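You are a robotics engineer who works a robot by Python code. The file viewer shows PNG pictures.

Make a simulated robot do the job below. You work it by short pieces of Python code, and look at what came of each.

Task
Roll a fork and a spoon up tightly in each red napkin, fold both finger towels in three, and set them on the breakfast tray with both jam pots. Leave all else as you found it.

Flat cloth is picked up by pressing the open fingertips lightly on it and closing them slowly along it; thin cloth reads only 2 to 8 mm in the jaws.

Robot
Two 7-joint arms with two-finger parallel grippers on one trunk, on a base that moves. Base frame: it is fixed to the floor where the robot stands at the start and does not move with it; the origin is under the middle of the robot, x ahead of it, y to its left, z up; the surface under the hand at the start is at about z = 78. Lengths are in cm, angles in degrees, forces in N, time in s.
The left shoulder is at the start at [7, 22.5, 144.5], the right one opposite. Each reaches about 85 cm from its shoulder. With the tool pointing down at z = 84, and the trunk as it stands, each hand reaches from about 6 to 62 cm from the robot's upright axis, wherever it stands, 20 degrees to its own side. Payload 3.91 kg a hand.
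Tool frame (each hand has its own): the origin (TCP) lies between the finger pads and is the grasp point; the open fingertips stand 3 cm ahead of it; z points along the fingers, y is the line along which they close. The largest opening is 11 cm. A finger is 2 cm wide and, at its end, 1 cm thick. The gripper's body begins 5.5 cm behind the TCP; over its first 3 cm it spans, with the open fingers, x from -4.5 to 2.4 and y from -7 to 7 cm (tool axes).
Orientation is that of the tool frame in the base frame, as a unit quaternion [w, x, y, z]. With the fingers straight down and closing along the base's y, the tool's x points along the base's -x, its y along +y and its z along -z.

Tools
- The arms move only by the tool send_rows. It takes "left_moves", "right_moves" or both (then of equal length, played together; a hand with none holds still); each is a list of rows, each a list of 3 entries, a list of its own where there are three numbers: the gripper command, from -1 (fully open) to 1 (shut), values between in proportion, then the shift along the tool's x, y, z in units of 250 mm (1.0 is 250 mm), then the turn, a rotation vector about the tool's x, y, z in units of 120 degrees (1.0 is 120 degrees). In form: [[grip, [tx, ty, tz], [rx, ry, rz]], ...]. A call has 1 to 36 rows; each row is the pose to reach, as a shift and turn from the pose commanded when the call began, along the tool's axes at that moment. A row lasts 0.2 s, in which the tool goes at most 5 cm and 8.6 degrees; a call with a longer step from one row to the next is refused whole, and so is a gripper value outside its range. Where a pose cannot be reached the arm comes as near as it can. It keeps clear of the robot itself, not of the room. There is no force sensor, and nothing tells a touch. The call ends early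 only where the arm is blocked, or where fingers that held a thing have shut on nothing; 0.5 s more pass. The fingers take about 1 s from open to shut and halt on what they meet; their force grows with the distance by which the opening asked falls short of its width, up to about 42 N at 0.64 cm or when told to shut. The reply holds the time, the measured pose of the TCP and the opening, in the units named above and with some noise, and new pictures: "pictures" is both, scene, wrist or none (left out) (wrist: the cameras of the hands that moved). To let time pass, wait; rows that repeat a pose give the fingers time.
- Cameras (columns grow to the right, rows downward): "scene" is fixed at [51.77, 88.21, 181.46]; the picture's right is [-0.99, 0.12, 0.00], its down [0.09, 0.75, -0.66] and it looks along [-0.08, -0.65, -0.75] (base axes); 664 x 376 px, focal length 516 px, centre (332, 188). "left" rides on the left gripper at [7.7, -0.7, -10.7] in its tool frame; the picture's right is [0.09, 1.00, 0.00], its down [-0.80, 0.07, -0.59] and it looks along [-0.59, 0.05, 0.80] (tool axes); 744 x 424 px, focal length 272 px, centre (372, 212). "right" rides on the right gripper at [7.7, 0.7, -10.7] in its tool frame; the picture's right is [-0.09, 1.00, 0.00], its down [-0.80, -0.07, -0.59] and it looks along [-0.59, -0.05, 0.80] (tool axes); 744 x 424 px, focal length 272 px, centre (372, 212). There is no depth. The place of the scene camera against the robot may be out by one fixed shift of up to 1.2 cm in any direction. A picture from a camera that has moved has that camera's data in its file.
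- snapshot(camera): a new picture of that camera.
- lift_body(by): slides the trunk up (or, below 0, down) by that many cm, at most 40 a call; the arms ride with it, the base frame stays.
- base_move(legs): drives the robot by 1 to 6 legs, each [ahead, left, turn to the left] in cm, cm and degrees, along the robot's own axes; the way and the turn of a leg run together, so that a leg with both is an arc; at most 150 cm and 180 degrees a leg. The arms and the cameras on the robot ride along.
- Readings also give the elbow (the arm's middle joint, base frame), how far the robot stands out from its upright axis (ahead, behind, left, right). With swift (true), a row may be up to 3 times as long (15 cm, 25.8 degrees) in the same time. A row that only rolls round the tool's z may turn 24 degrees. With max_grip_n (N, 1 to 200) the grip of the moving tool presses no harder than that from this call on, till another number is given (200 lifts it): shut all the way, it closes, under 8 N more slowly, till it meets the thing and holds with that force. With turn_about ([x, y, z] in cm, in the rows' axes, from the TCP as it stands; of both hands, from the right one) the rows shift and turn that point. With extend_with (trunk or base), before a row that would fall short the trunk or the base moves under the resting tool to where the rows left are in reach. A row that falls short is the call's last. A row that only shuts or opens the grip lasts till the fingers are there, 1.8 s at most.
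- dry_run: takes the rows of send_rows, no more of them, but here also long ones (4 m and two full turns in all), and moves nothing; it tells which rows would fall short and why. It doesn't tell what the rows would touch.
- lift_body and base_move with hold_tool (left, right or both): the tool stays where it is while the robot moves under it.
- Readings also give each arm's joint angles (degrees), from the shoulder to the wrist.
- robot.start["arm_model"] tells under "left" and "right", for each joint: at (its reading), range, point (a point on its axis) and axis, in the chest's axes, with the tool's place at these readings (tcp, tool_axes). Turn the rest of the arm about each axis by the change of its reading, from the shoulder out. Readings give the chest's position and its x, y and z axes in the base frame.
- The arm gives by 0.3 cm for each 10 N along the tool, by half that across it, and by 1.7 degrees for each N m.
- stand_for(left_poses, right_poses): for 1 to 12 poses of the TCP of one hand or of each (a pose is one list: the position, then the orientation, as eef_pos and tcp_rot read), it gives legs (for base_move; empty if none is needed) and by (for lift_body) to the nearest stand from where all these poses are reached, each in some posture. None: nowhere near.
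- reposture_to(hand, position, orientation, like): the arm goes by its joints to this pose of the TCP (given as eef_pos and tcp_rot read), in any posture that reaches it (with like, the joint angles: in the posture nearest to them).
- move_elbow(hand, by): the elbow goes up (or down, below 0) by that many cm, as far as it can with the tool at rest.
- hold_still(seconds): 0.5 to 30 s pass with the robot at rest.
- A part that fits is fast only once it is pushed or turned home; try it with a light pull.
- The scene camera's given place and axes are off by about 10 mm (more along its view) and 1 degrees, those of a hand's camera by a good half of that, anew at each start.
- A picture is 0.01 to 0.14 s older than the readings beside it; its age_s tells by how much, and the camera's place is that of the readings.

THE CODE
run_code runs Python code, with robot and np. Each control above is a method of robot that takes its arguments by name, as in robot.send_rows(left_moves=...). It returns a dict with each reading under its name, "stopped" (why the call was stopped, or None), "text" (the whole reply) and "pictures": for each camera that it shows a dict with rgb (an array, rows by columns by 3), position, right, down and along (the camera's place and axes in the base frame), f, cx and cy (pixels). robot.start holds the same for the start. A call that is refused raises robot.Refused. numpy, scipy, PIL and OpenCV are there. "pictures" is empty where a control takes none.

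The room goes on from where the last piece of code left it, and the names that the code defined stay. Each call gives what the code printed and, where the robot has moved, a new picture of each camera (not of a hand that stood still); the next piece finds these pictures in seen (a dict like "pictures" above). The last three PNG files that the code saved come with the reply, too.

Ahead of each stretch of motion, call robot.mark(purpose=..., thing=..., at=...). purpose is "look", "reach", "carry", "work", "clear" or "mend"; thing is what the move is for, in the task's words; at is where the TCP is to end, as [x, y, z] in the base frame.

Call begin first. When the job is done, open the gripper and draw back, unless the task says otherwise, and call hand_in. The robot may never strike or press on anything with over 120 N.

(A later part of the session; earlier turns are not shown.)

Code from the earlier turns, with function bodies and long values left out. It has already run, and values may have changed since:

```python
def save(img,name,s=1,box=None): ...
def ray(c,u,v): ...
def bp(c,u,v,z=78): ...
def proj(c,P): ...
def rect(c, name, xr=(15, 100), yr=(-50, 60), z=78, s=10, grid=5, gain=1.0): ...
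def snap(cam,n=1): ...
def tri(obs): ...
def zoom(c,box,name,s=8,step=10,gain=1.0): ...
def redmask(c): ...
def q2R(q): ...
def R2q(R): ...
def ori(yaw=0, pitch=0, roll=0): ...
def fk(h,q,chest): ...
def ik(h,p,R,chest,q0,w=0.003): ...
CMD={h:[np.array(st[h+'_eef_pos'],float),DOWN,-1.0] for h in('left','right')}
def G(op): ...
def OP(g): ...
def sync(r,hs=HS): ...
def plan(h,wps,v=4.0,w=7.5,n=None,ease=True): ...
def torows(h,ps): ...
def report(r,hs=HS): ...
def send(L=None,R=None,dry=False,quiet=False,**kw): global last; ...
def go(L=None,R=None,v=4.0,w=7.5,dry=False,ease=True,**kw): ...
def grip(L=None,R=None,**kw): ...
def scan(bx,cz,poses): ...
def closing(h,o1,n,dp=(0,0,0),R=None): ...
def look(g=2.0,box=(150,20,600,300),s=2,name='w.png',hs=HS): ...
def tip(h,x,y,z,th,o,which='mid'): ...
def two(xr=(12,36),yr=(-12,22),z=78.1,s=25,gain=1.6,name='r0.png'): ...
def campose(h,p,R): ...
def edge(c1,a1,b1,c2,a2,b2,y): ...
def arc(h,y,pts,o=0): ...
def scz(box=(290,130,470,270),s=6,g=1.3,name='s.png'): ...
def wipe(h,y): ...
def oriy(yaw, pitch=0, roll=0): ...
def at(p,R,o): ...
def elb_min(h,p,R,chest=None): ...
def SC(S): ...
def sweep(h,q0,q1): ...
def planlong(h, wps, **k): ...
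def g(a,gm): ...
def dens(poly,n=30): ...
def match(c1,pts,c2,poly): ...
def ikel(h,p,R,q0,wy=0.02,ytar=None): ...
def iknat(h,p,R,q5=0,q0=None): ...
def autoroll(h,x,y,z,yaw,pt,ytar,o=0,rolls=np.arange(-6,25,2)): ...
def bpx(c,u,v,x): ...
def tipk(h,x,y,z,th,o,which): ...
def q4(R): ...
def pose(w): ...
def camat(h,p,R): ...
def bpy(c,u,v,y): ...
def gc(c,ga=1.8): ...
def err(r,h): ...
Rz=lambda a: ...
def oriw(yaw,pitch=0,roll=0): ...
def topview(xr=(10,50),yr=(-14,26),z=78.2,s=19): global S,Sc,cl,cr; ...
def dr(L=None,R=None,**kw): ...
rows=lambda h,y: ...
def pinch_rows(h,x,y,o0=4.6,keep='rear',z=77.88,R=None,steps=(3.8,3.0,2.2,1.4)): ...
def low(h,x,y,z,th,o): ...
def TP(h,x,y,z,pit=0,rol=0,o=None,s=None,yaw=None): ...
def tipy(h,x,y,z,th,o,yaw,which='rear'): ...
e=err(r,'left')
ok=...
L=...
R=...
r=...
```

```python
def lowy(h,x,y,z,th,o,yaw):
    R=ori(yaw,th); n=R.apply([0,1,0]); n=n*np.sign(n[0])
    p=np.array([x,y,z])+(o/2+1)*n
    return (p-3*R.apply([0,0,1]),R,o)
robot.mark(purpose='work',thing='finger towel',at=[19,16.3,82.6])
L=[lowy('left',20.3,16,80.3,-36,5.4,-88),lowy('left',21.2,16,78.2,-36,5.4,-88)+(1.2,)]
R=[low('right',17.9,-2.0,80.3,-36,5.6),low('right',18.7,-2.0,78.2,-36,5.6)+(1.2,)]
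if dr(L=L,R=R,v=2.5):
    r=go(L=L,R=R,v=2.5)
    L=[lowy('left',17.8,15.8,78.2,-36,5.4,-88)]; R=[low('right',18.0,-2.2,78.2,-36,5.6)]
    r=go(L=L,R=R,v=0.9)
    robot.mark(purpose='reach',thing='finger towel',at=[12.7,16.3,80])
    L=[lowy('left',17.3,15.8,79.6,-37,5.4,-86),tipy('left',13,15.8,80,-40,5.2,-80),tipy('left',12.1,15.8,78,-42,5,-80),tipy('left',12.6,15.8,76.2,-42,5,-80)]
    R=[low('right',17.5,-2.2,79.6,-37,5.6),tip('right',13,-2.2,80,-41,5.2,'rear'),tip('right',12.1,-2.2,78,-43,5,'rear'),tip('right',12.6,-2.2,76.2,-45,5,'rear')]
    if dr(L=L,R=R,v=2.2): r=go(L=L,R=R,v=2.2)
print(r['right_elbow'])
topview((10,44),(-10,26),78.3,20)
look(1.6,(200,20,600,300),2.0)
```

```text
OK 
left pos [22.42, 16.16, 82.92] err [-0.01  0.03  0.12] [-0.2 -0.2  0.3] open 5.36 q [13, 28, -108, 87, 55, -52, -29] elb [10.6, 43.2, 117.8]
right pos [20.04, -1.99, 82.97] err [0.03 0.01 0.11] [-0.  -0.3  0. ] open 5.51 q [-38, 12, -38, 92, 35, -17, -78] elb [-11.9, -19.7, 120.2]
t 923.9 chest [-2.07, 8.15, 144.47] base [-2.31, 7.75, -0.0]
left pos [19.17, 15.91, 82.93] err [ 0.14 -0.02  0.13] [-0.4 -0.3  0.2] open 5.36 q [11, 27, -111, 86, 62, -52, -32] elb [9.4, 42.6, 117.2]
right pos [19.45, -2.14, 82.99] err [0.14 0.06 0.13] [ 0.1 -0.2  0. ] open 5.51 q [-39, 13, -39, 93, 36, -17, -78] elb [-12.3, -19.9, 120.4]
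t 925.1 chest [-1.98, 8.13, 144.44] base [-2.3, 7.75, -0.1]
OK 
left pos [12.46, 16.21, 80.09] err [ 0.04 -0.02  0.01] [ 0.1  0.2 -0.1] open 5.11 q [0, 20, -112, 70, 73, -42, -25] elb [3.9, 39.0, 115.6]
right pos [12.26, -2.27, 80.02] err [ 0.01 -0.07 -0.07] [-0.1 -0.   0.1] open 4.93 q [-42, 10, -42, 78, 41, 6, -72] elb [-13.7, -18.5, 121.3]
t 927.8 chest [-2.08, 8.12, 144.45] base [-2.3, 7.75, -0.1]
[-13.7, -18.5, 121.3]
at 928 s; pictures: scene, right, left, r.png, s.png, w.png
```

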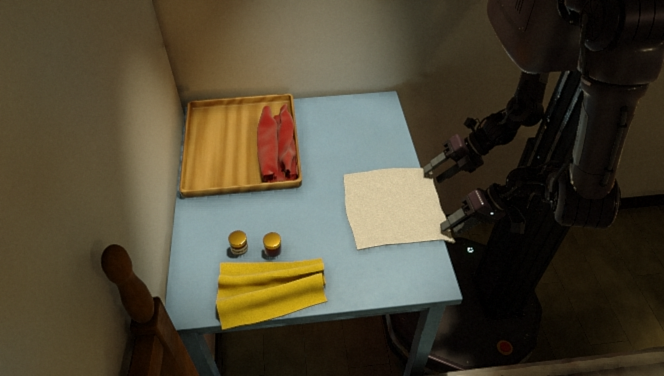

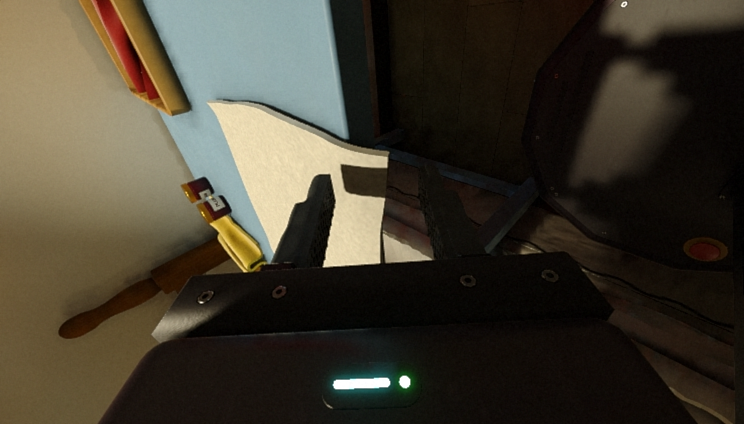

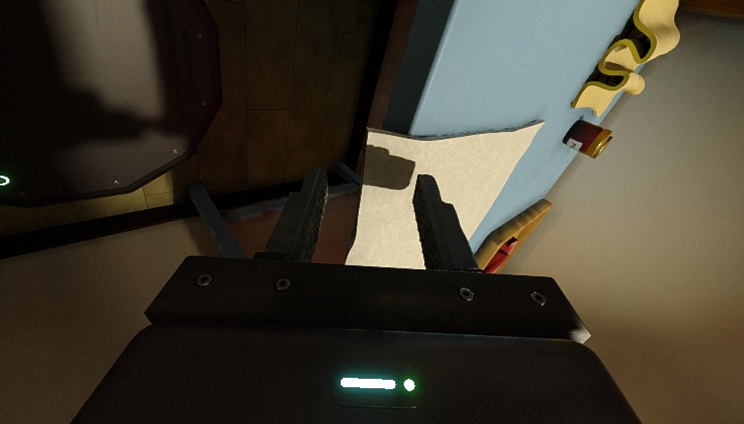

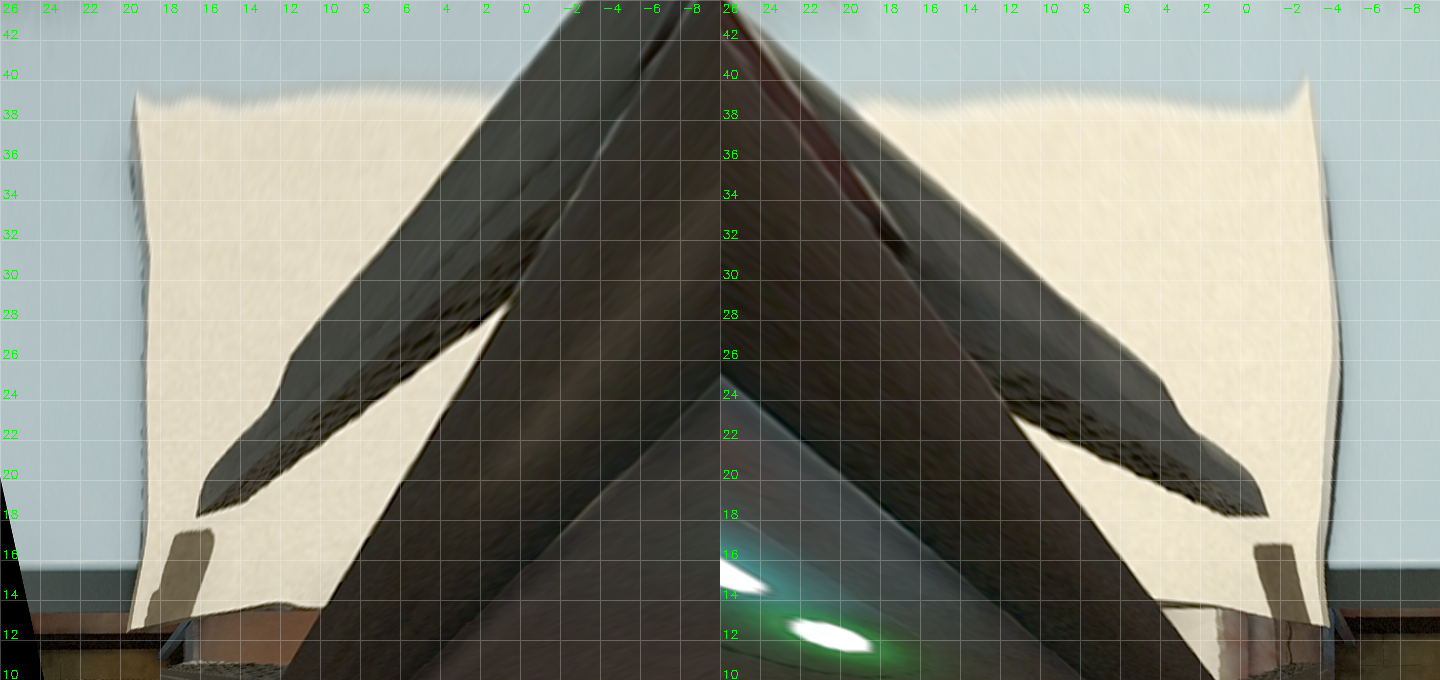

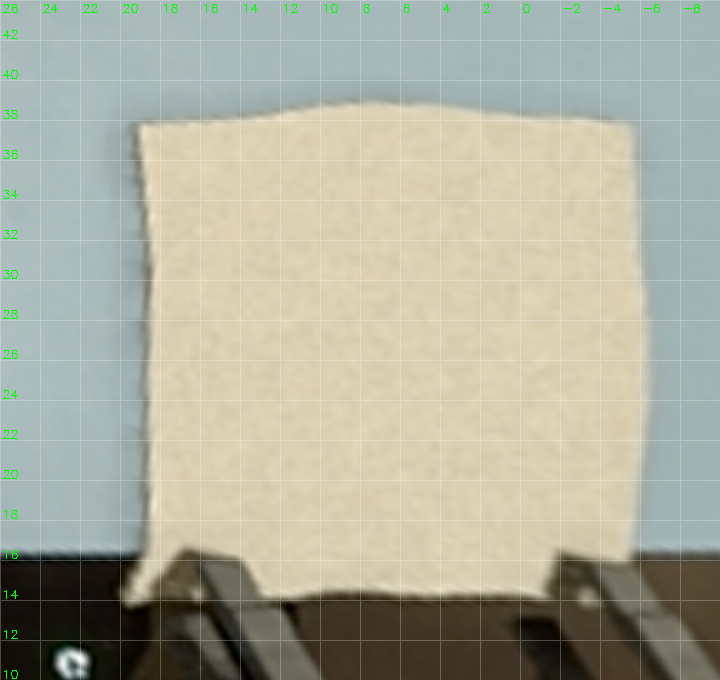

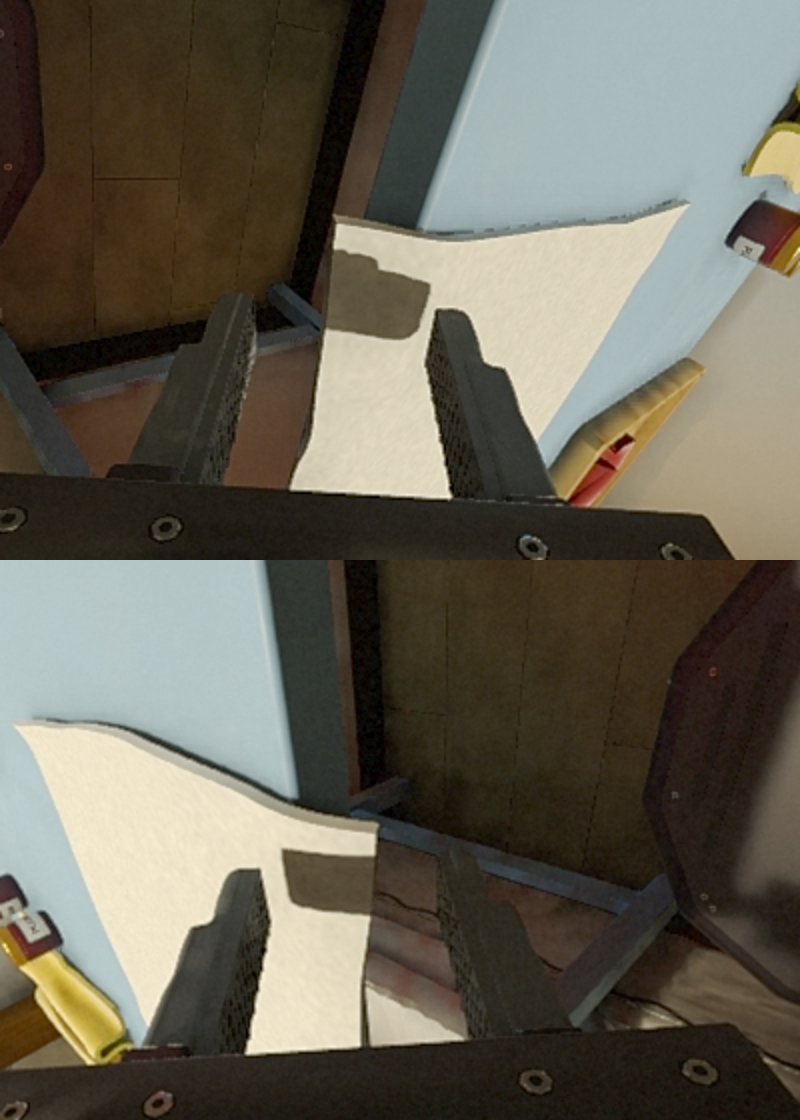

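```python
look(1.5,box=(0,0,744,424),s=1.2)
c=snap('scene',3); save(c['rgb'],'s.png',2)
```

```text
at 928 s; pictures: w.png, s.png
```

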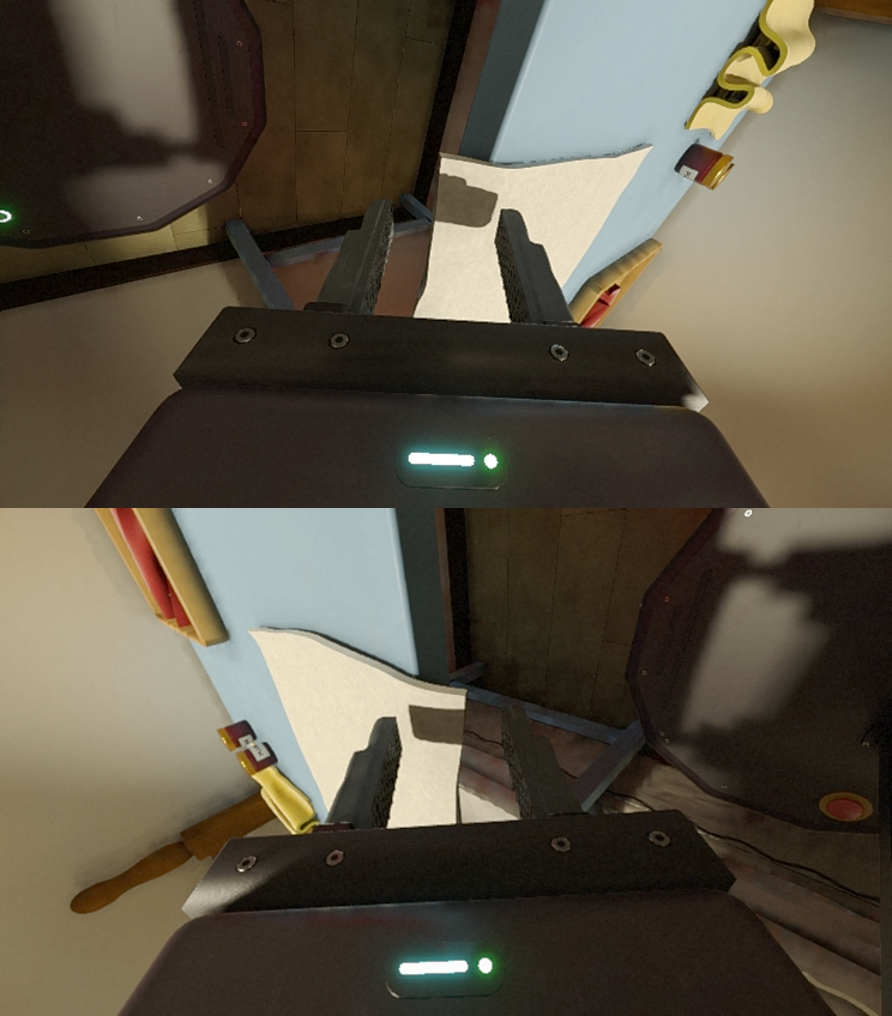

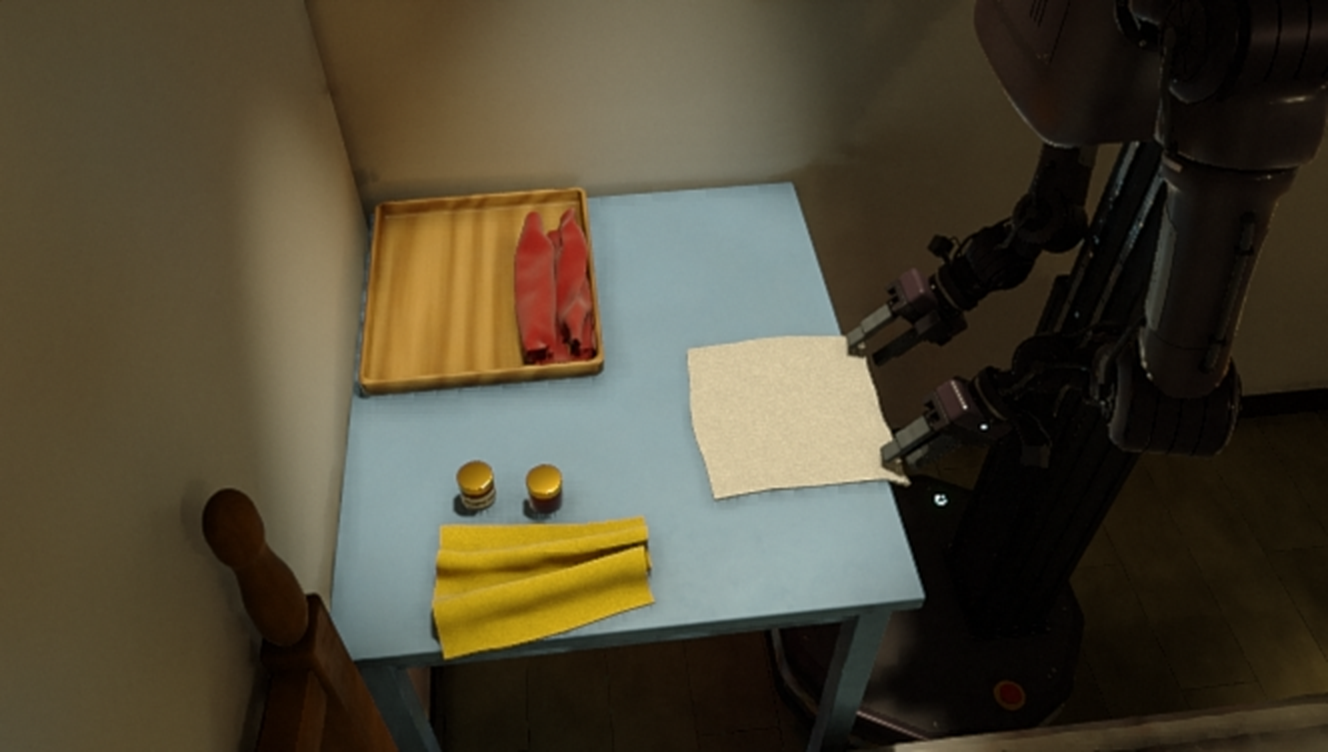

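```python
def scoopw(h,y,pit,yaw=None,o0=5,o1=4.6,xe=15.6):
    f=(lambda x,z,o: tipy(h,x,y,z,pit,o,yaw)) if yaw is not None else (lambda x,z,o: tip(h,x,y,z,pit,o,'rear'))
    return [f(14.8,76.2,o0),f(xe,76.4,o0),f(xe-0.05,77.6,o1)]
L=scoopw('left',15.8,-42,-80); R=scoopw('right',-2.2,-45)
print(dr(L=L,R=R))
robot.mark(purpose='reach',thing='beige finger towel',at=list(map(float,R[-1][0])))
r=go(L=L,R=R,v=1.6,quiet=True)
print(err(r,'left'),err(r,'right'),r['stopped'])
r=grip(L=0,R=0,max_grip_n=15)
look(1.5,box=(150,60,600,300),s=2)
```

```text
OK 
True
[ 0.02412581  0.00060919 -0.085054  ] [ 0.07497475 -0.06       -0.01766594] None
left pos [15.29, 16.21, 81.27] err [ 0.06  0.01 -0.08] [-0.   0.2 -0.1] open 0.29 q [2, 22, -110, 75, 72, -42, -27] elb [5.3, 40.3, 116.0]
right pos [15.11, -2.22, 81.26] err [ 0.05 -0.02 -0.09] [-0.1  0.2  0.1] open 1.28 q [-41, 12, -41, 82, 40, 2, -74] elb [-13.2, -19.1, 121.0]
t 933.0 chest [-2.04, 8.12, 144.45] base [-2.31, 7.75, -0.1]
at 933 s; pictures: scene, right, left, w.png
```

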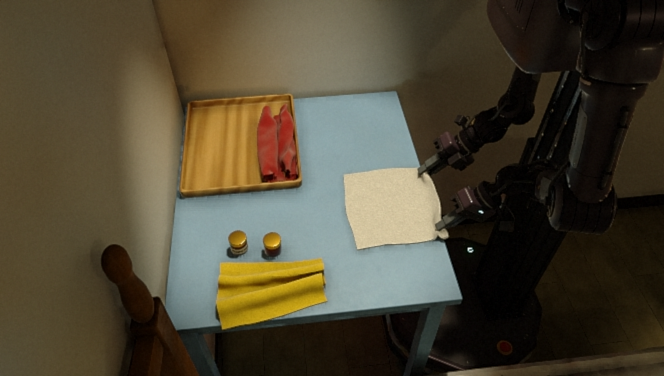

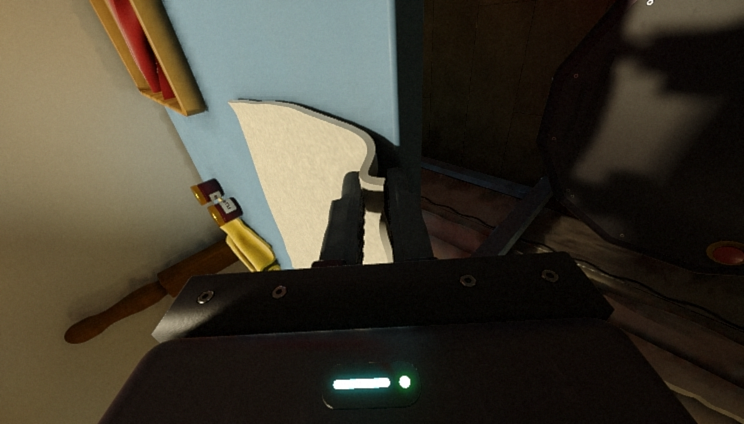

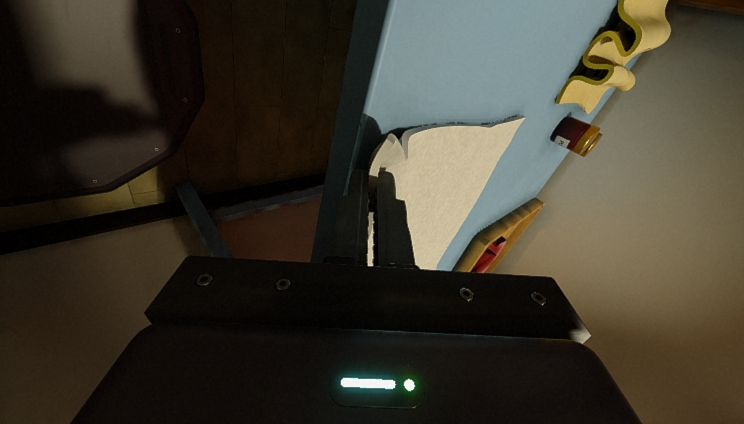

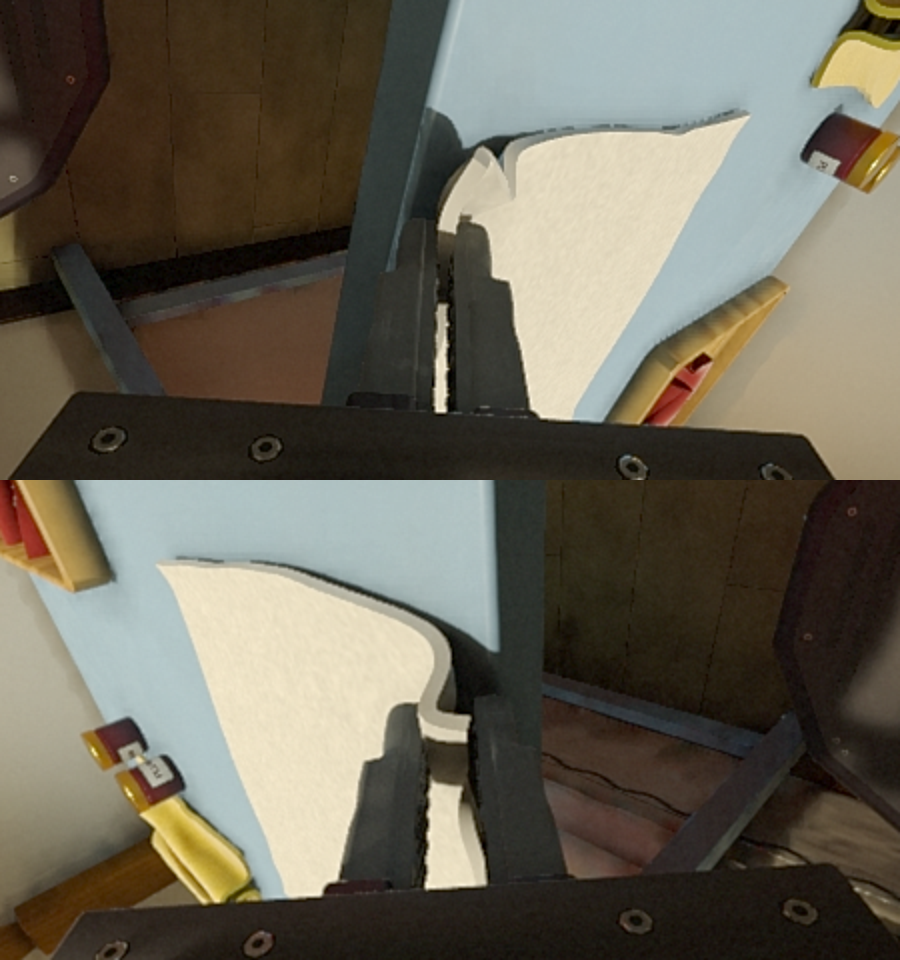

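```python
look(1.5,box=(310,110,450,270),s=4)
c=scz((380,150,480,260),8)
r=robot.snapshot(camera='right'); print(r.get('right_opening'),r.get('left_opening'))
```

```text
None None
at 933 s; pictures: w.png, s.png
```

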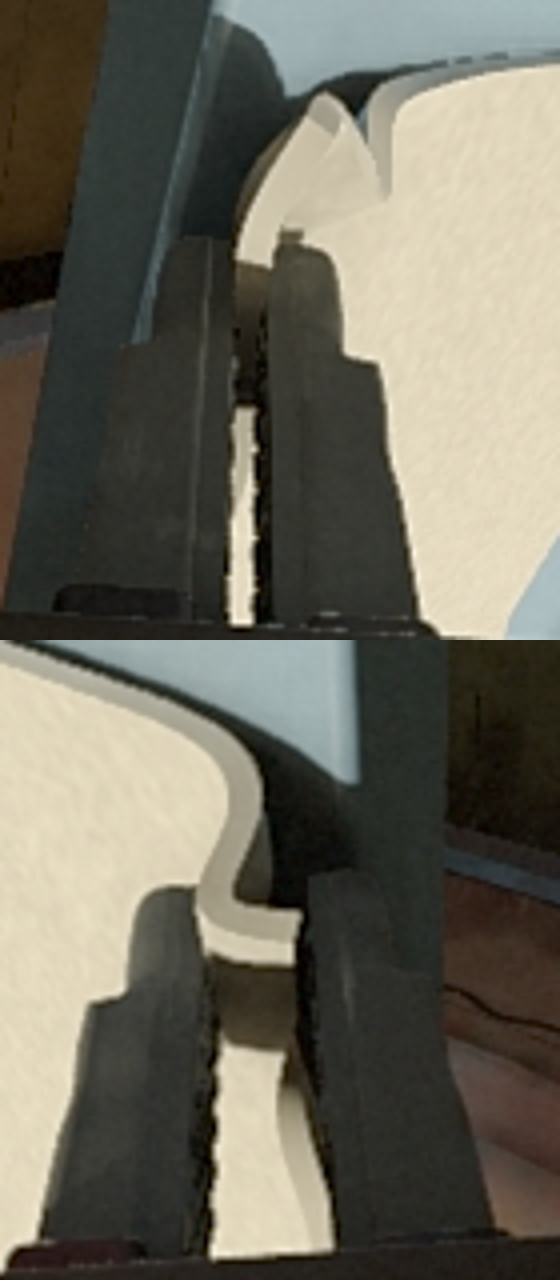

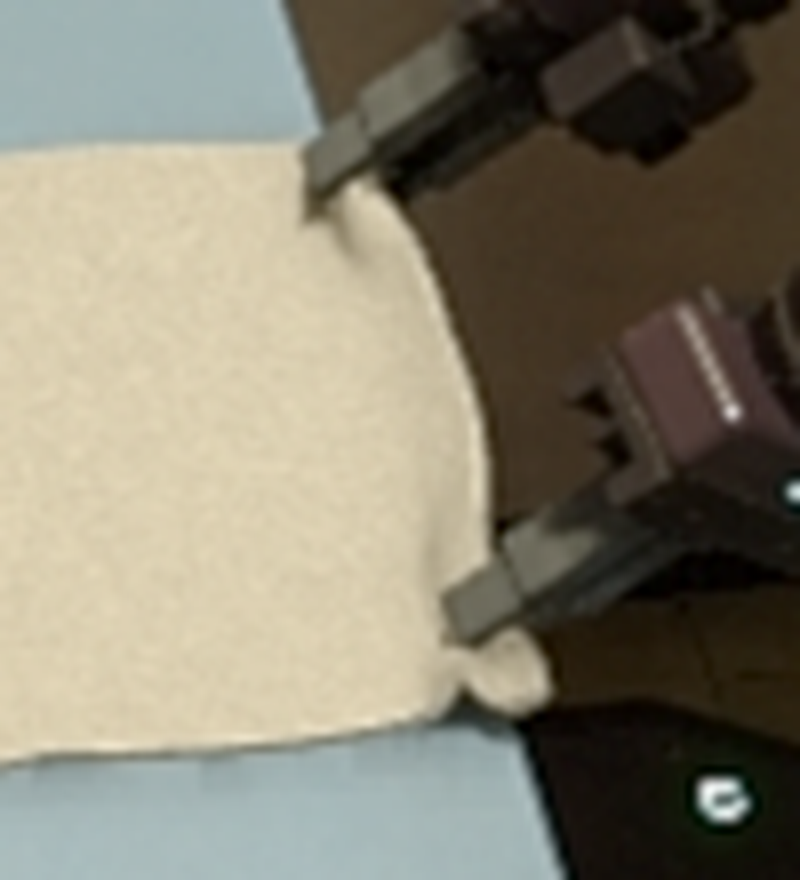

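```python
def arcL(y,pts,o=0): return [tipy('left',x,y,z,th,o,yw,'mid') for x,z,th,yw in pts]
yl=CMD['left'][0][1]+3*CMD['left'][1].apply([0,0,1])[1]; print(yl, CMD['left'][0]+3*CMD['left'][1].apply([0,0,1]))
pts=[(17.5,80.6,-38),(18.5,82.2,-27),(20.3,83.2,-13)]
L=arcL(yl,[p+(yw,) for p,yw in zip(pts,(-81,-84,-88))]); R=arc('right',-2.2,pts)
print(dr(L=L,R=R))
robot.mark(purpose='work',thing='beige finger towel',at=list(map(float,R[-1][0])))
r=go(L=L,R=R,v=2.0,w=6)
look(1.5,box=(200,60,560,300),s=2.4)
c=scz((330,140,480,270),6)
```

```text
16.19939080863394 [17.23326601 16.19939081 79.11561952]
OK 
True
left pos [19.68, 16.24, 86.07] err [ 0.05  0.04 -0.05] [-0.3 -0.2  0.2] open 0.32 q [-1, 38, -75, 105, 11, -65, -20] elb [5.1, 47.4, 119.4]
right pos [19.72, -2.24, 86.07] err [ 0.09 -0.04 -0.05] [0. 0. 0.] open 1.19 q [-37, 11, -34, 105, 32, -52, -86] elb [-11.6, -19.0, 119.7]
t 934.9 chest [-1.96, 8.15, 144.38] base [-2.31, 7.75, -0.1]
at 935 s; pictures: scene, right, left, w.png, s.png
```

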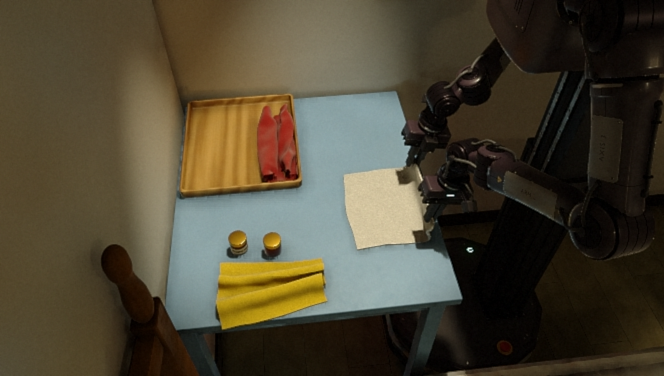

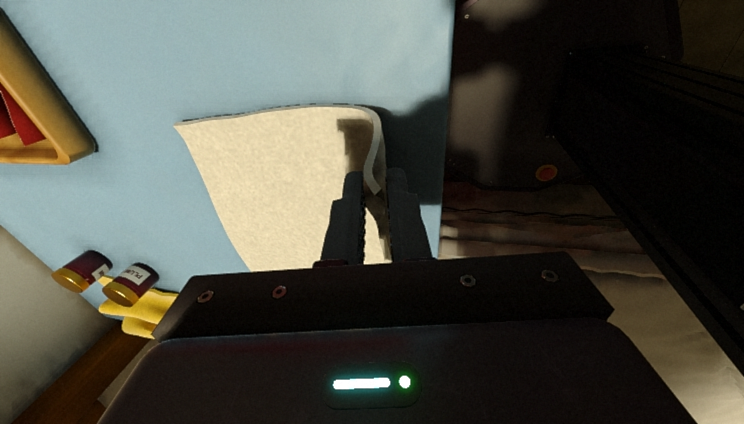

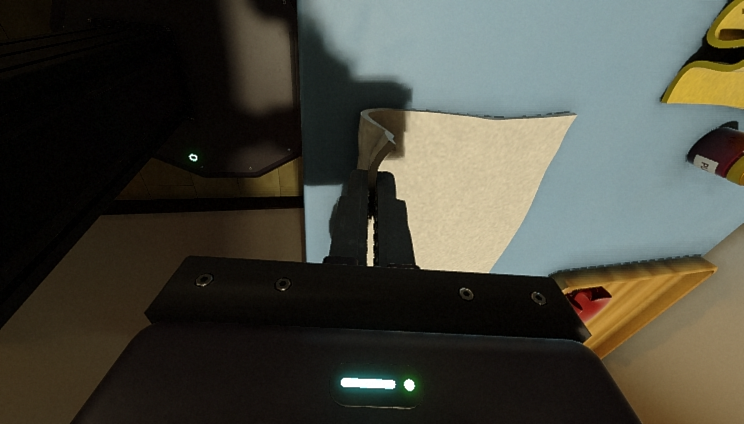

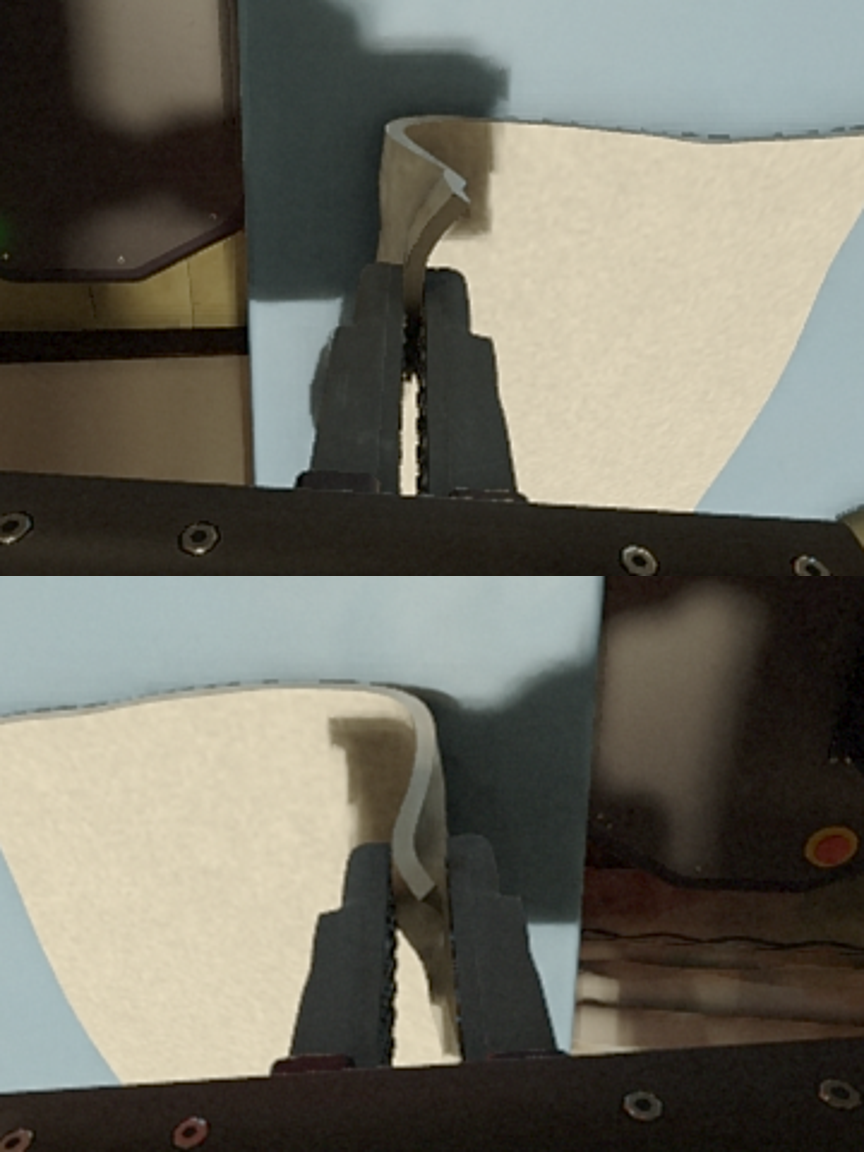

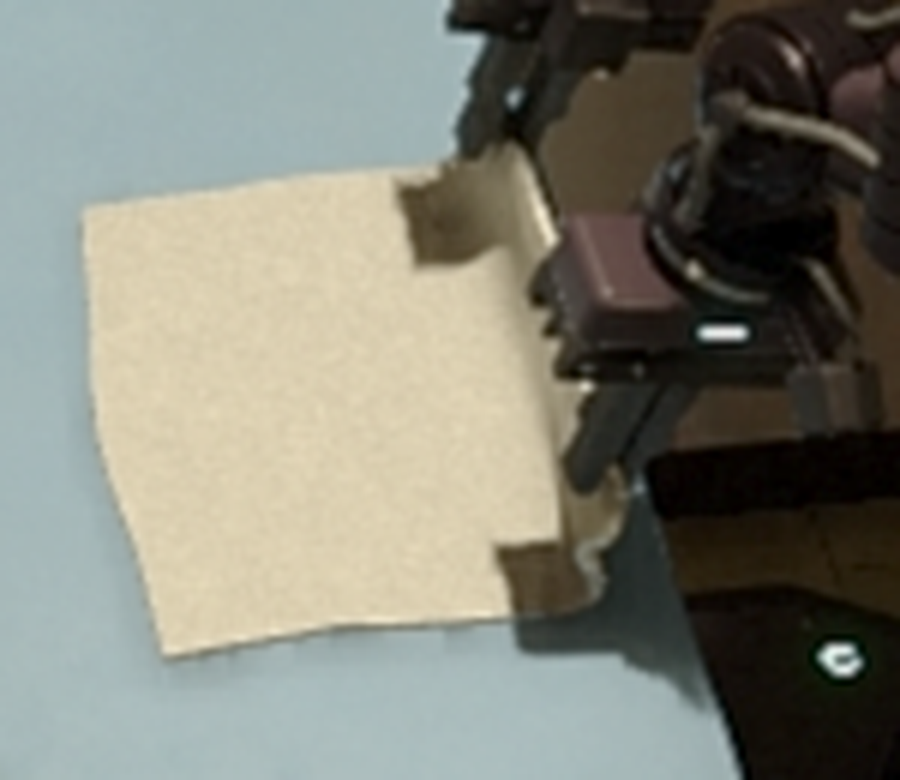

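```python
pts=[(22.6,83.4,0),(24.8,82.4,12),(26.2,80.9,21)]
L=arcL(yl,[p+(-90,) for p in pts]); R=arc('right',-2.2,pts)
print(dr(L=L,R=R))
robot.mark(purpose='work',thing='beige finger towel',at=list(map(float,R[-1][0])))
r=go(L=L,R=R,v=2.0,w=6)
look(1.5,box=(200,60,560,300),s=2.4)
topview((12,42),(-10,24),78.3,22)
```

```text
OK 
True
left pos [27.29, 16.18, 83.63] err [ 0.01 -0.02 -0.07] [-0.   0.2 -0.2] open 0.32 q [-5, -4, -11, 74, -42, -91, -37] elb [4.3, 28.1, 114.4]
right pos [27.24, -2.22, 83.68] err [-0.04 -0.02 -0.02] [ 0.  -0.1  0. ] open 0.31 q [-9, -4, -20, 80, 21, -92, -91] elb [2.1, -11.9, 114.6]
t 937.8 chest [-1.75, 8.1, 144.38] base [-2.3, 7.75, -0.1]
at 938 s; pictures: scene, right, left, w.png, r.png, s.png
```

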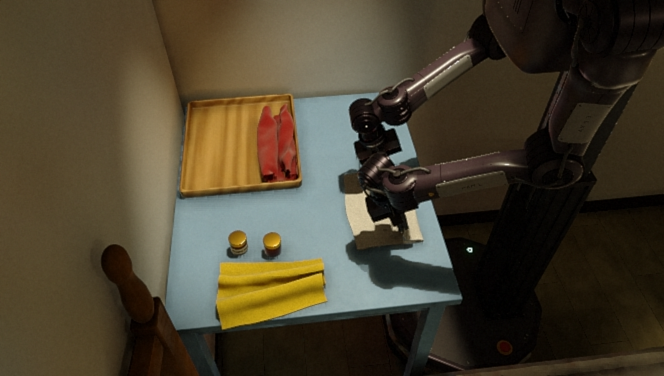

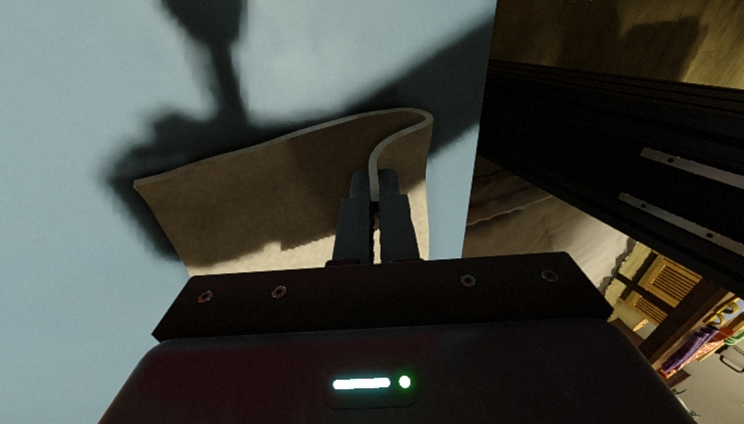

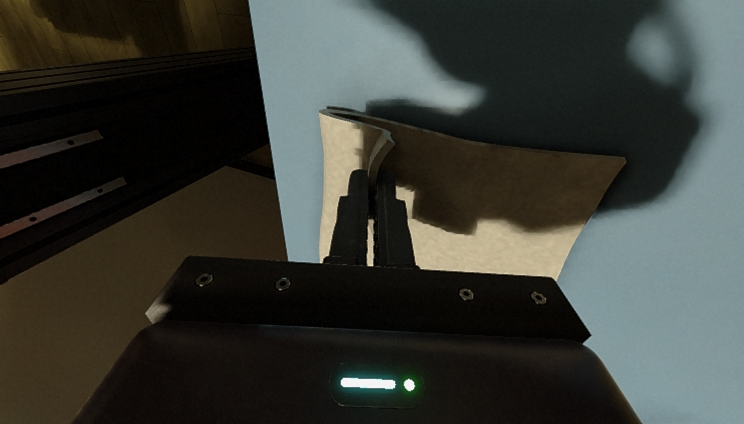

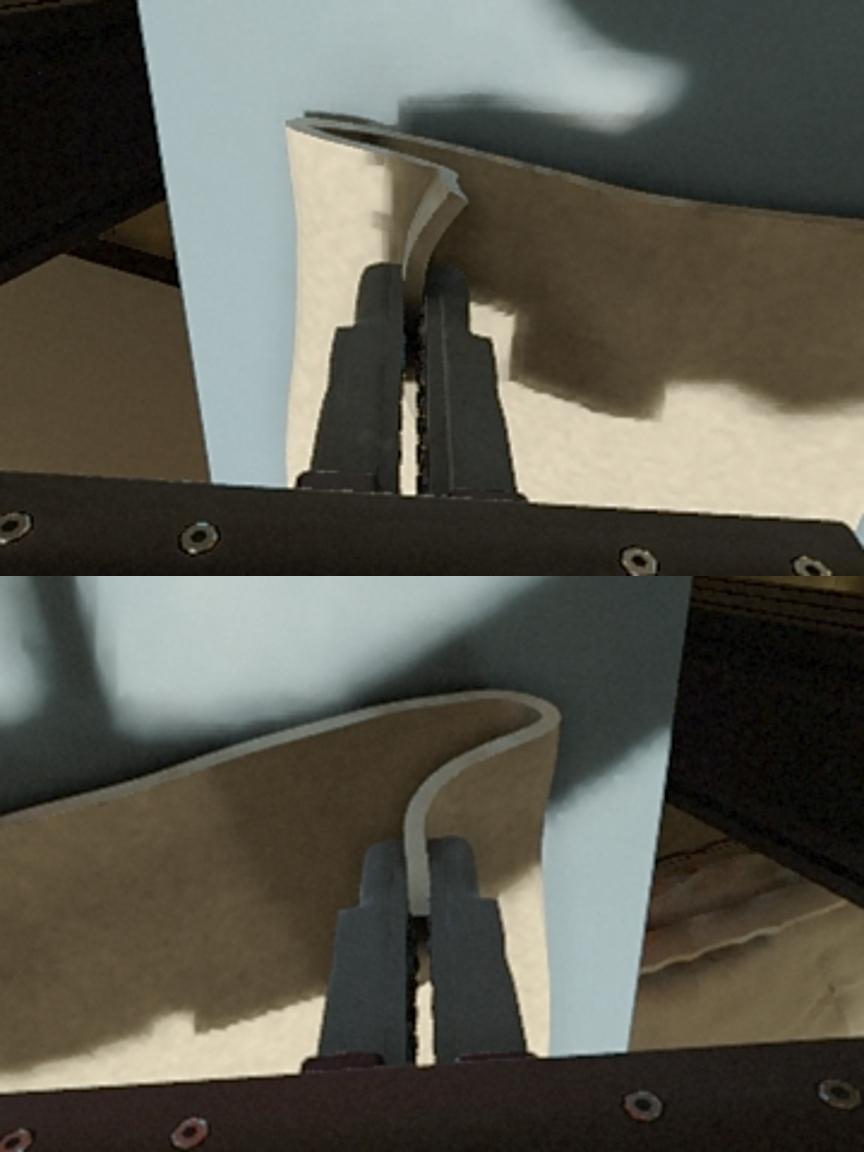

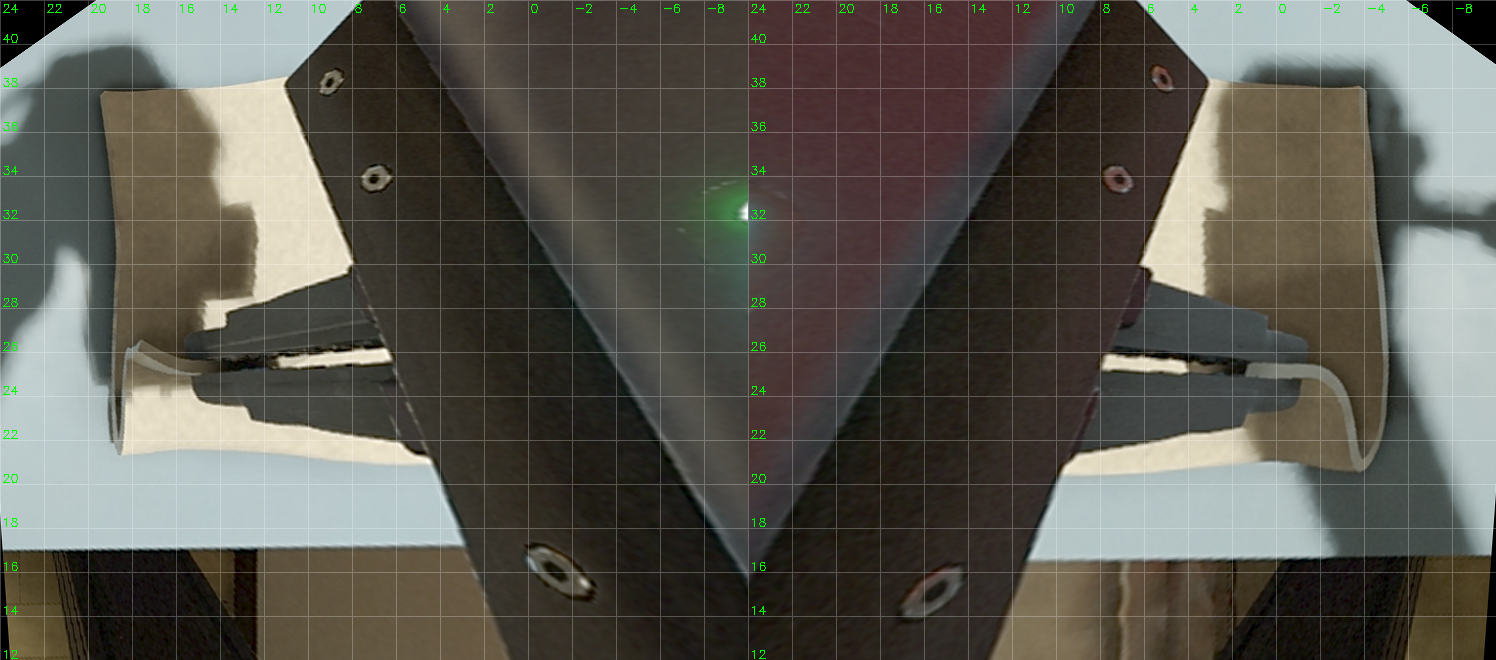

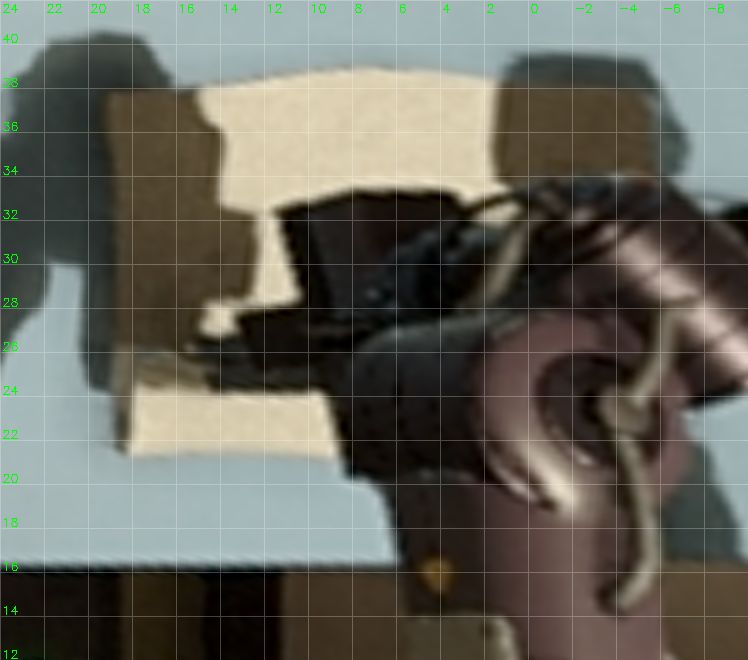

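```python
L=[tip('left',26.4,yl,80.8,21,0),tip('left',26.5,yl,80.9,21,3.0),tip('left',27.3,yl,81.3,18,5.0),tip('left',30.5,yl,82.3,8,4.0)]
R=[tip('right',26.9,-2.2,80.8,21,0),tip('right',27.0,-2.2,80.9,21,3.0),tip('right',27.8,-2.2,81.3,18,5.0),tip('right',30.5,-2.2,82.3,8,4.0)]
print(dr(L=L,R=R))
robot.mark(purpose='clear',thing='beige finger towel',at=list(map(float,R[-1][0])))
r=go(L=L[:1],R=R[:1],v=1.5,quiet=True)
r=grip(L=3.0,R=3.0,quiet=True)
r=go(L=L[2:],R=R[2:],v=1.5,w=6)
look(1.5,box=(200,60,560,300),s=2.4)
topview((12,42),(-10,24),78.5,22)
```

```text
OK 
True
left pos [30.9, 16.2, 85.26] err [-0.02  0.   -0.01] [-0.1 -0.1 -0.2] open 4.21 q [-5, 4, -21, 83, -38, -82, -32] elb [4.1, 32.21, 114.4]
right pos [30.94, -2.22, 85.3] err [ 0.02 -0.02  0.03] [0.2 0.1 0.1] open 4.01 q [-11, -2, -22, 86, 22, -84, -90] elb [1.0, -12.9, 114.59]
t 940.9 chest [-1.76, 8.12, 144.38] base [-2.3, 7.75, -0.1]
at 941 s; pictures: scene, right, left, w.png, r.png, s.png
```

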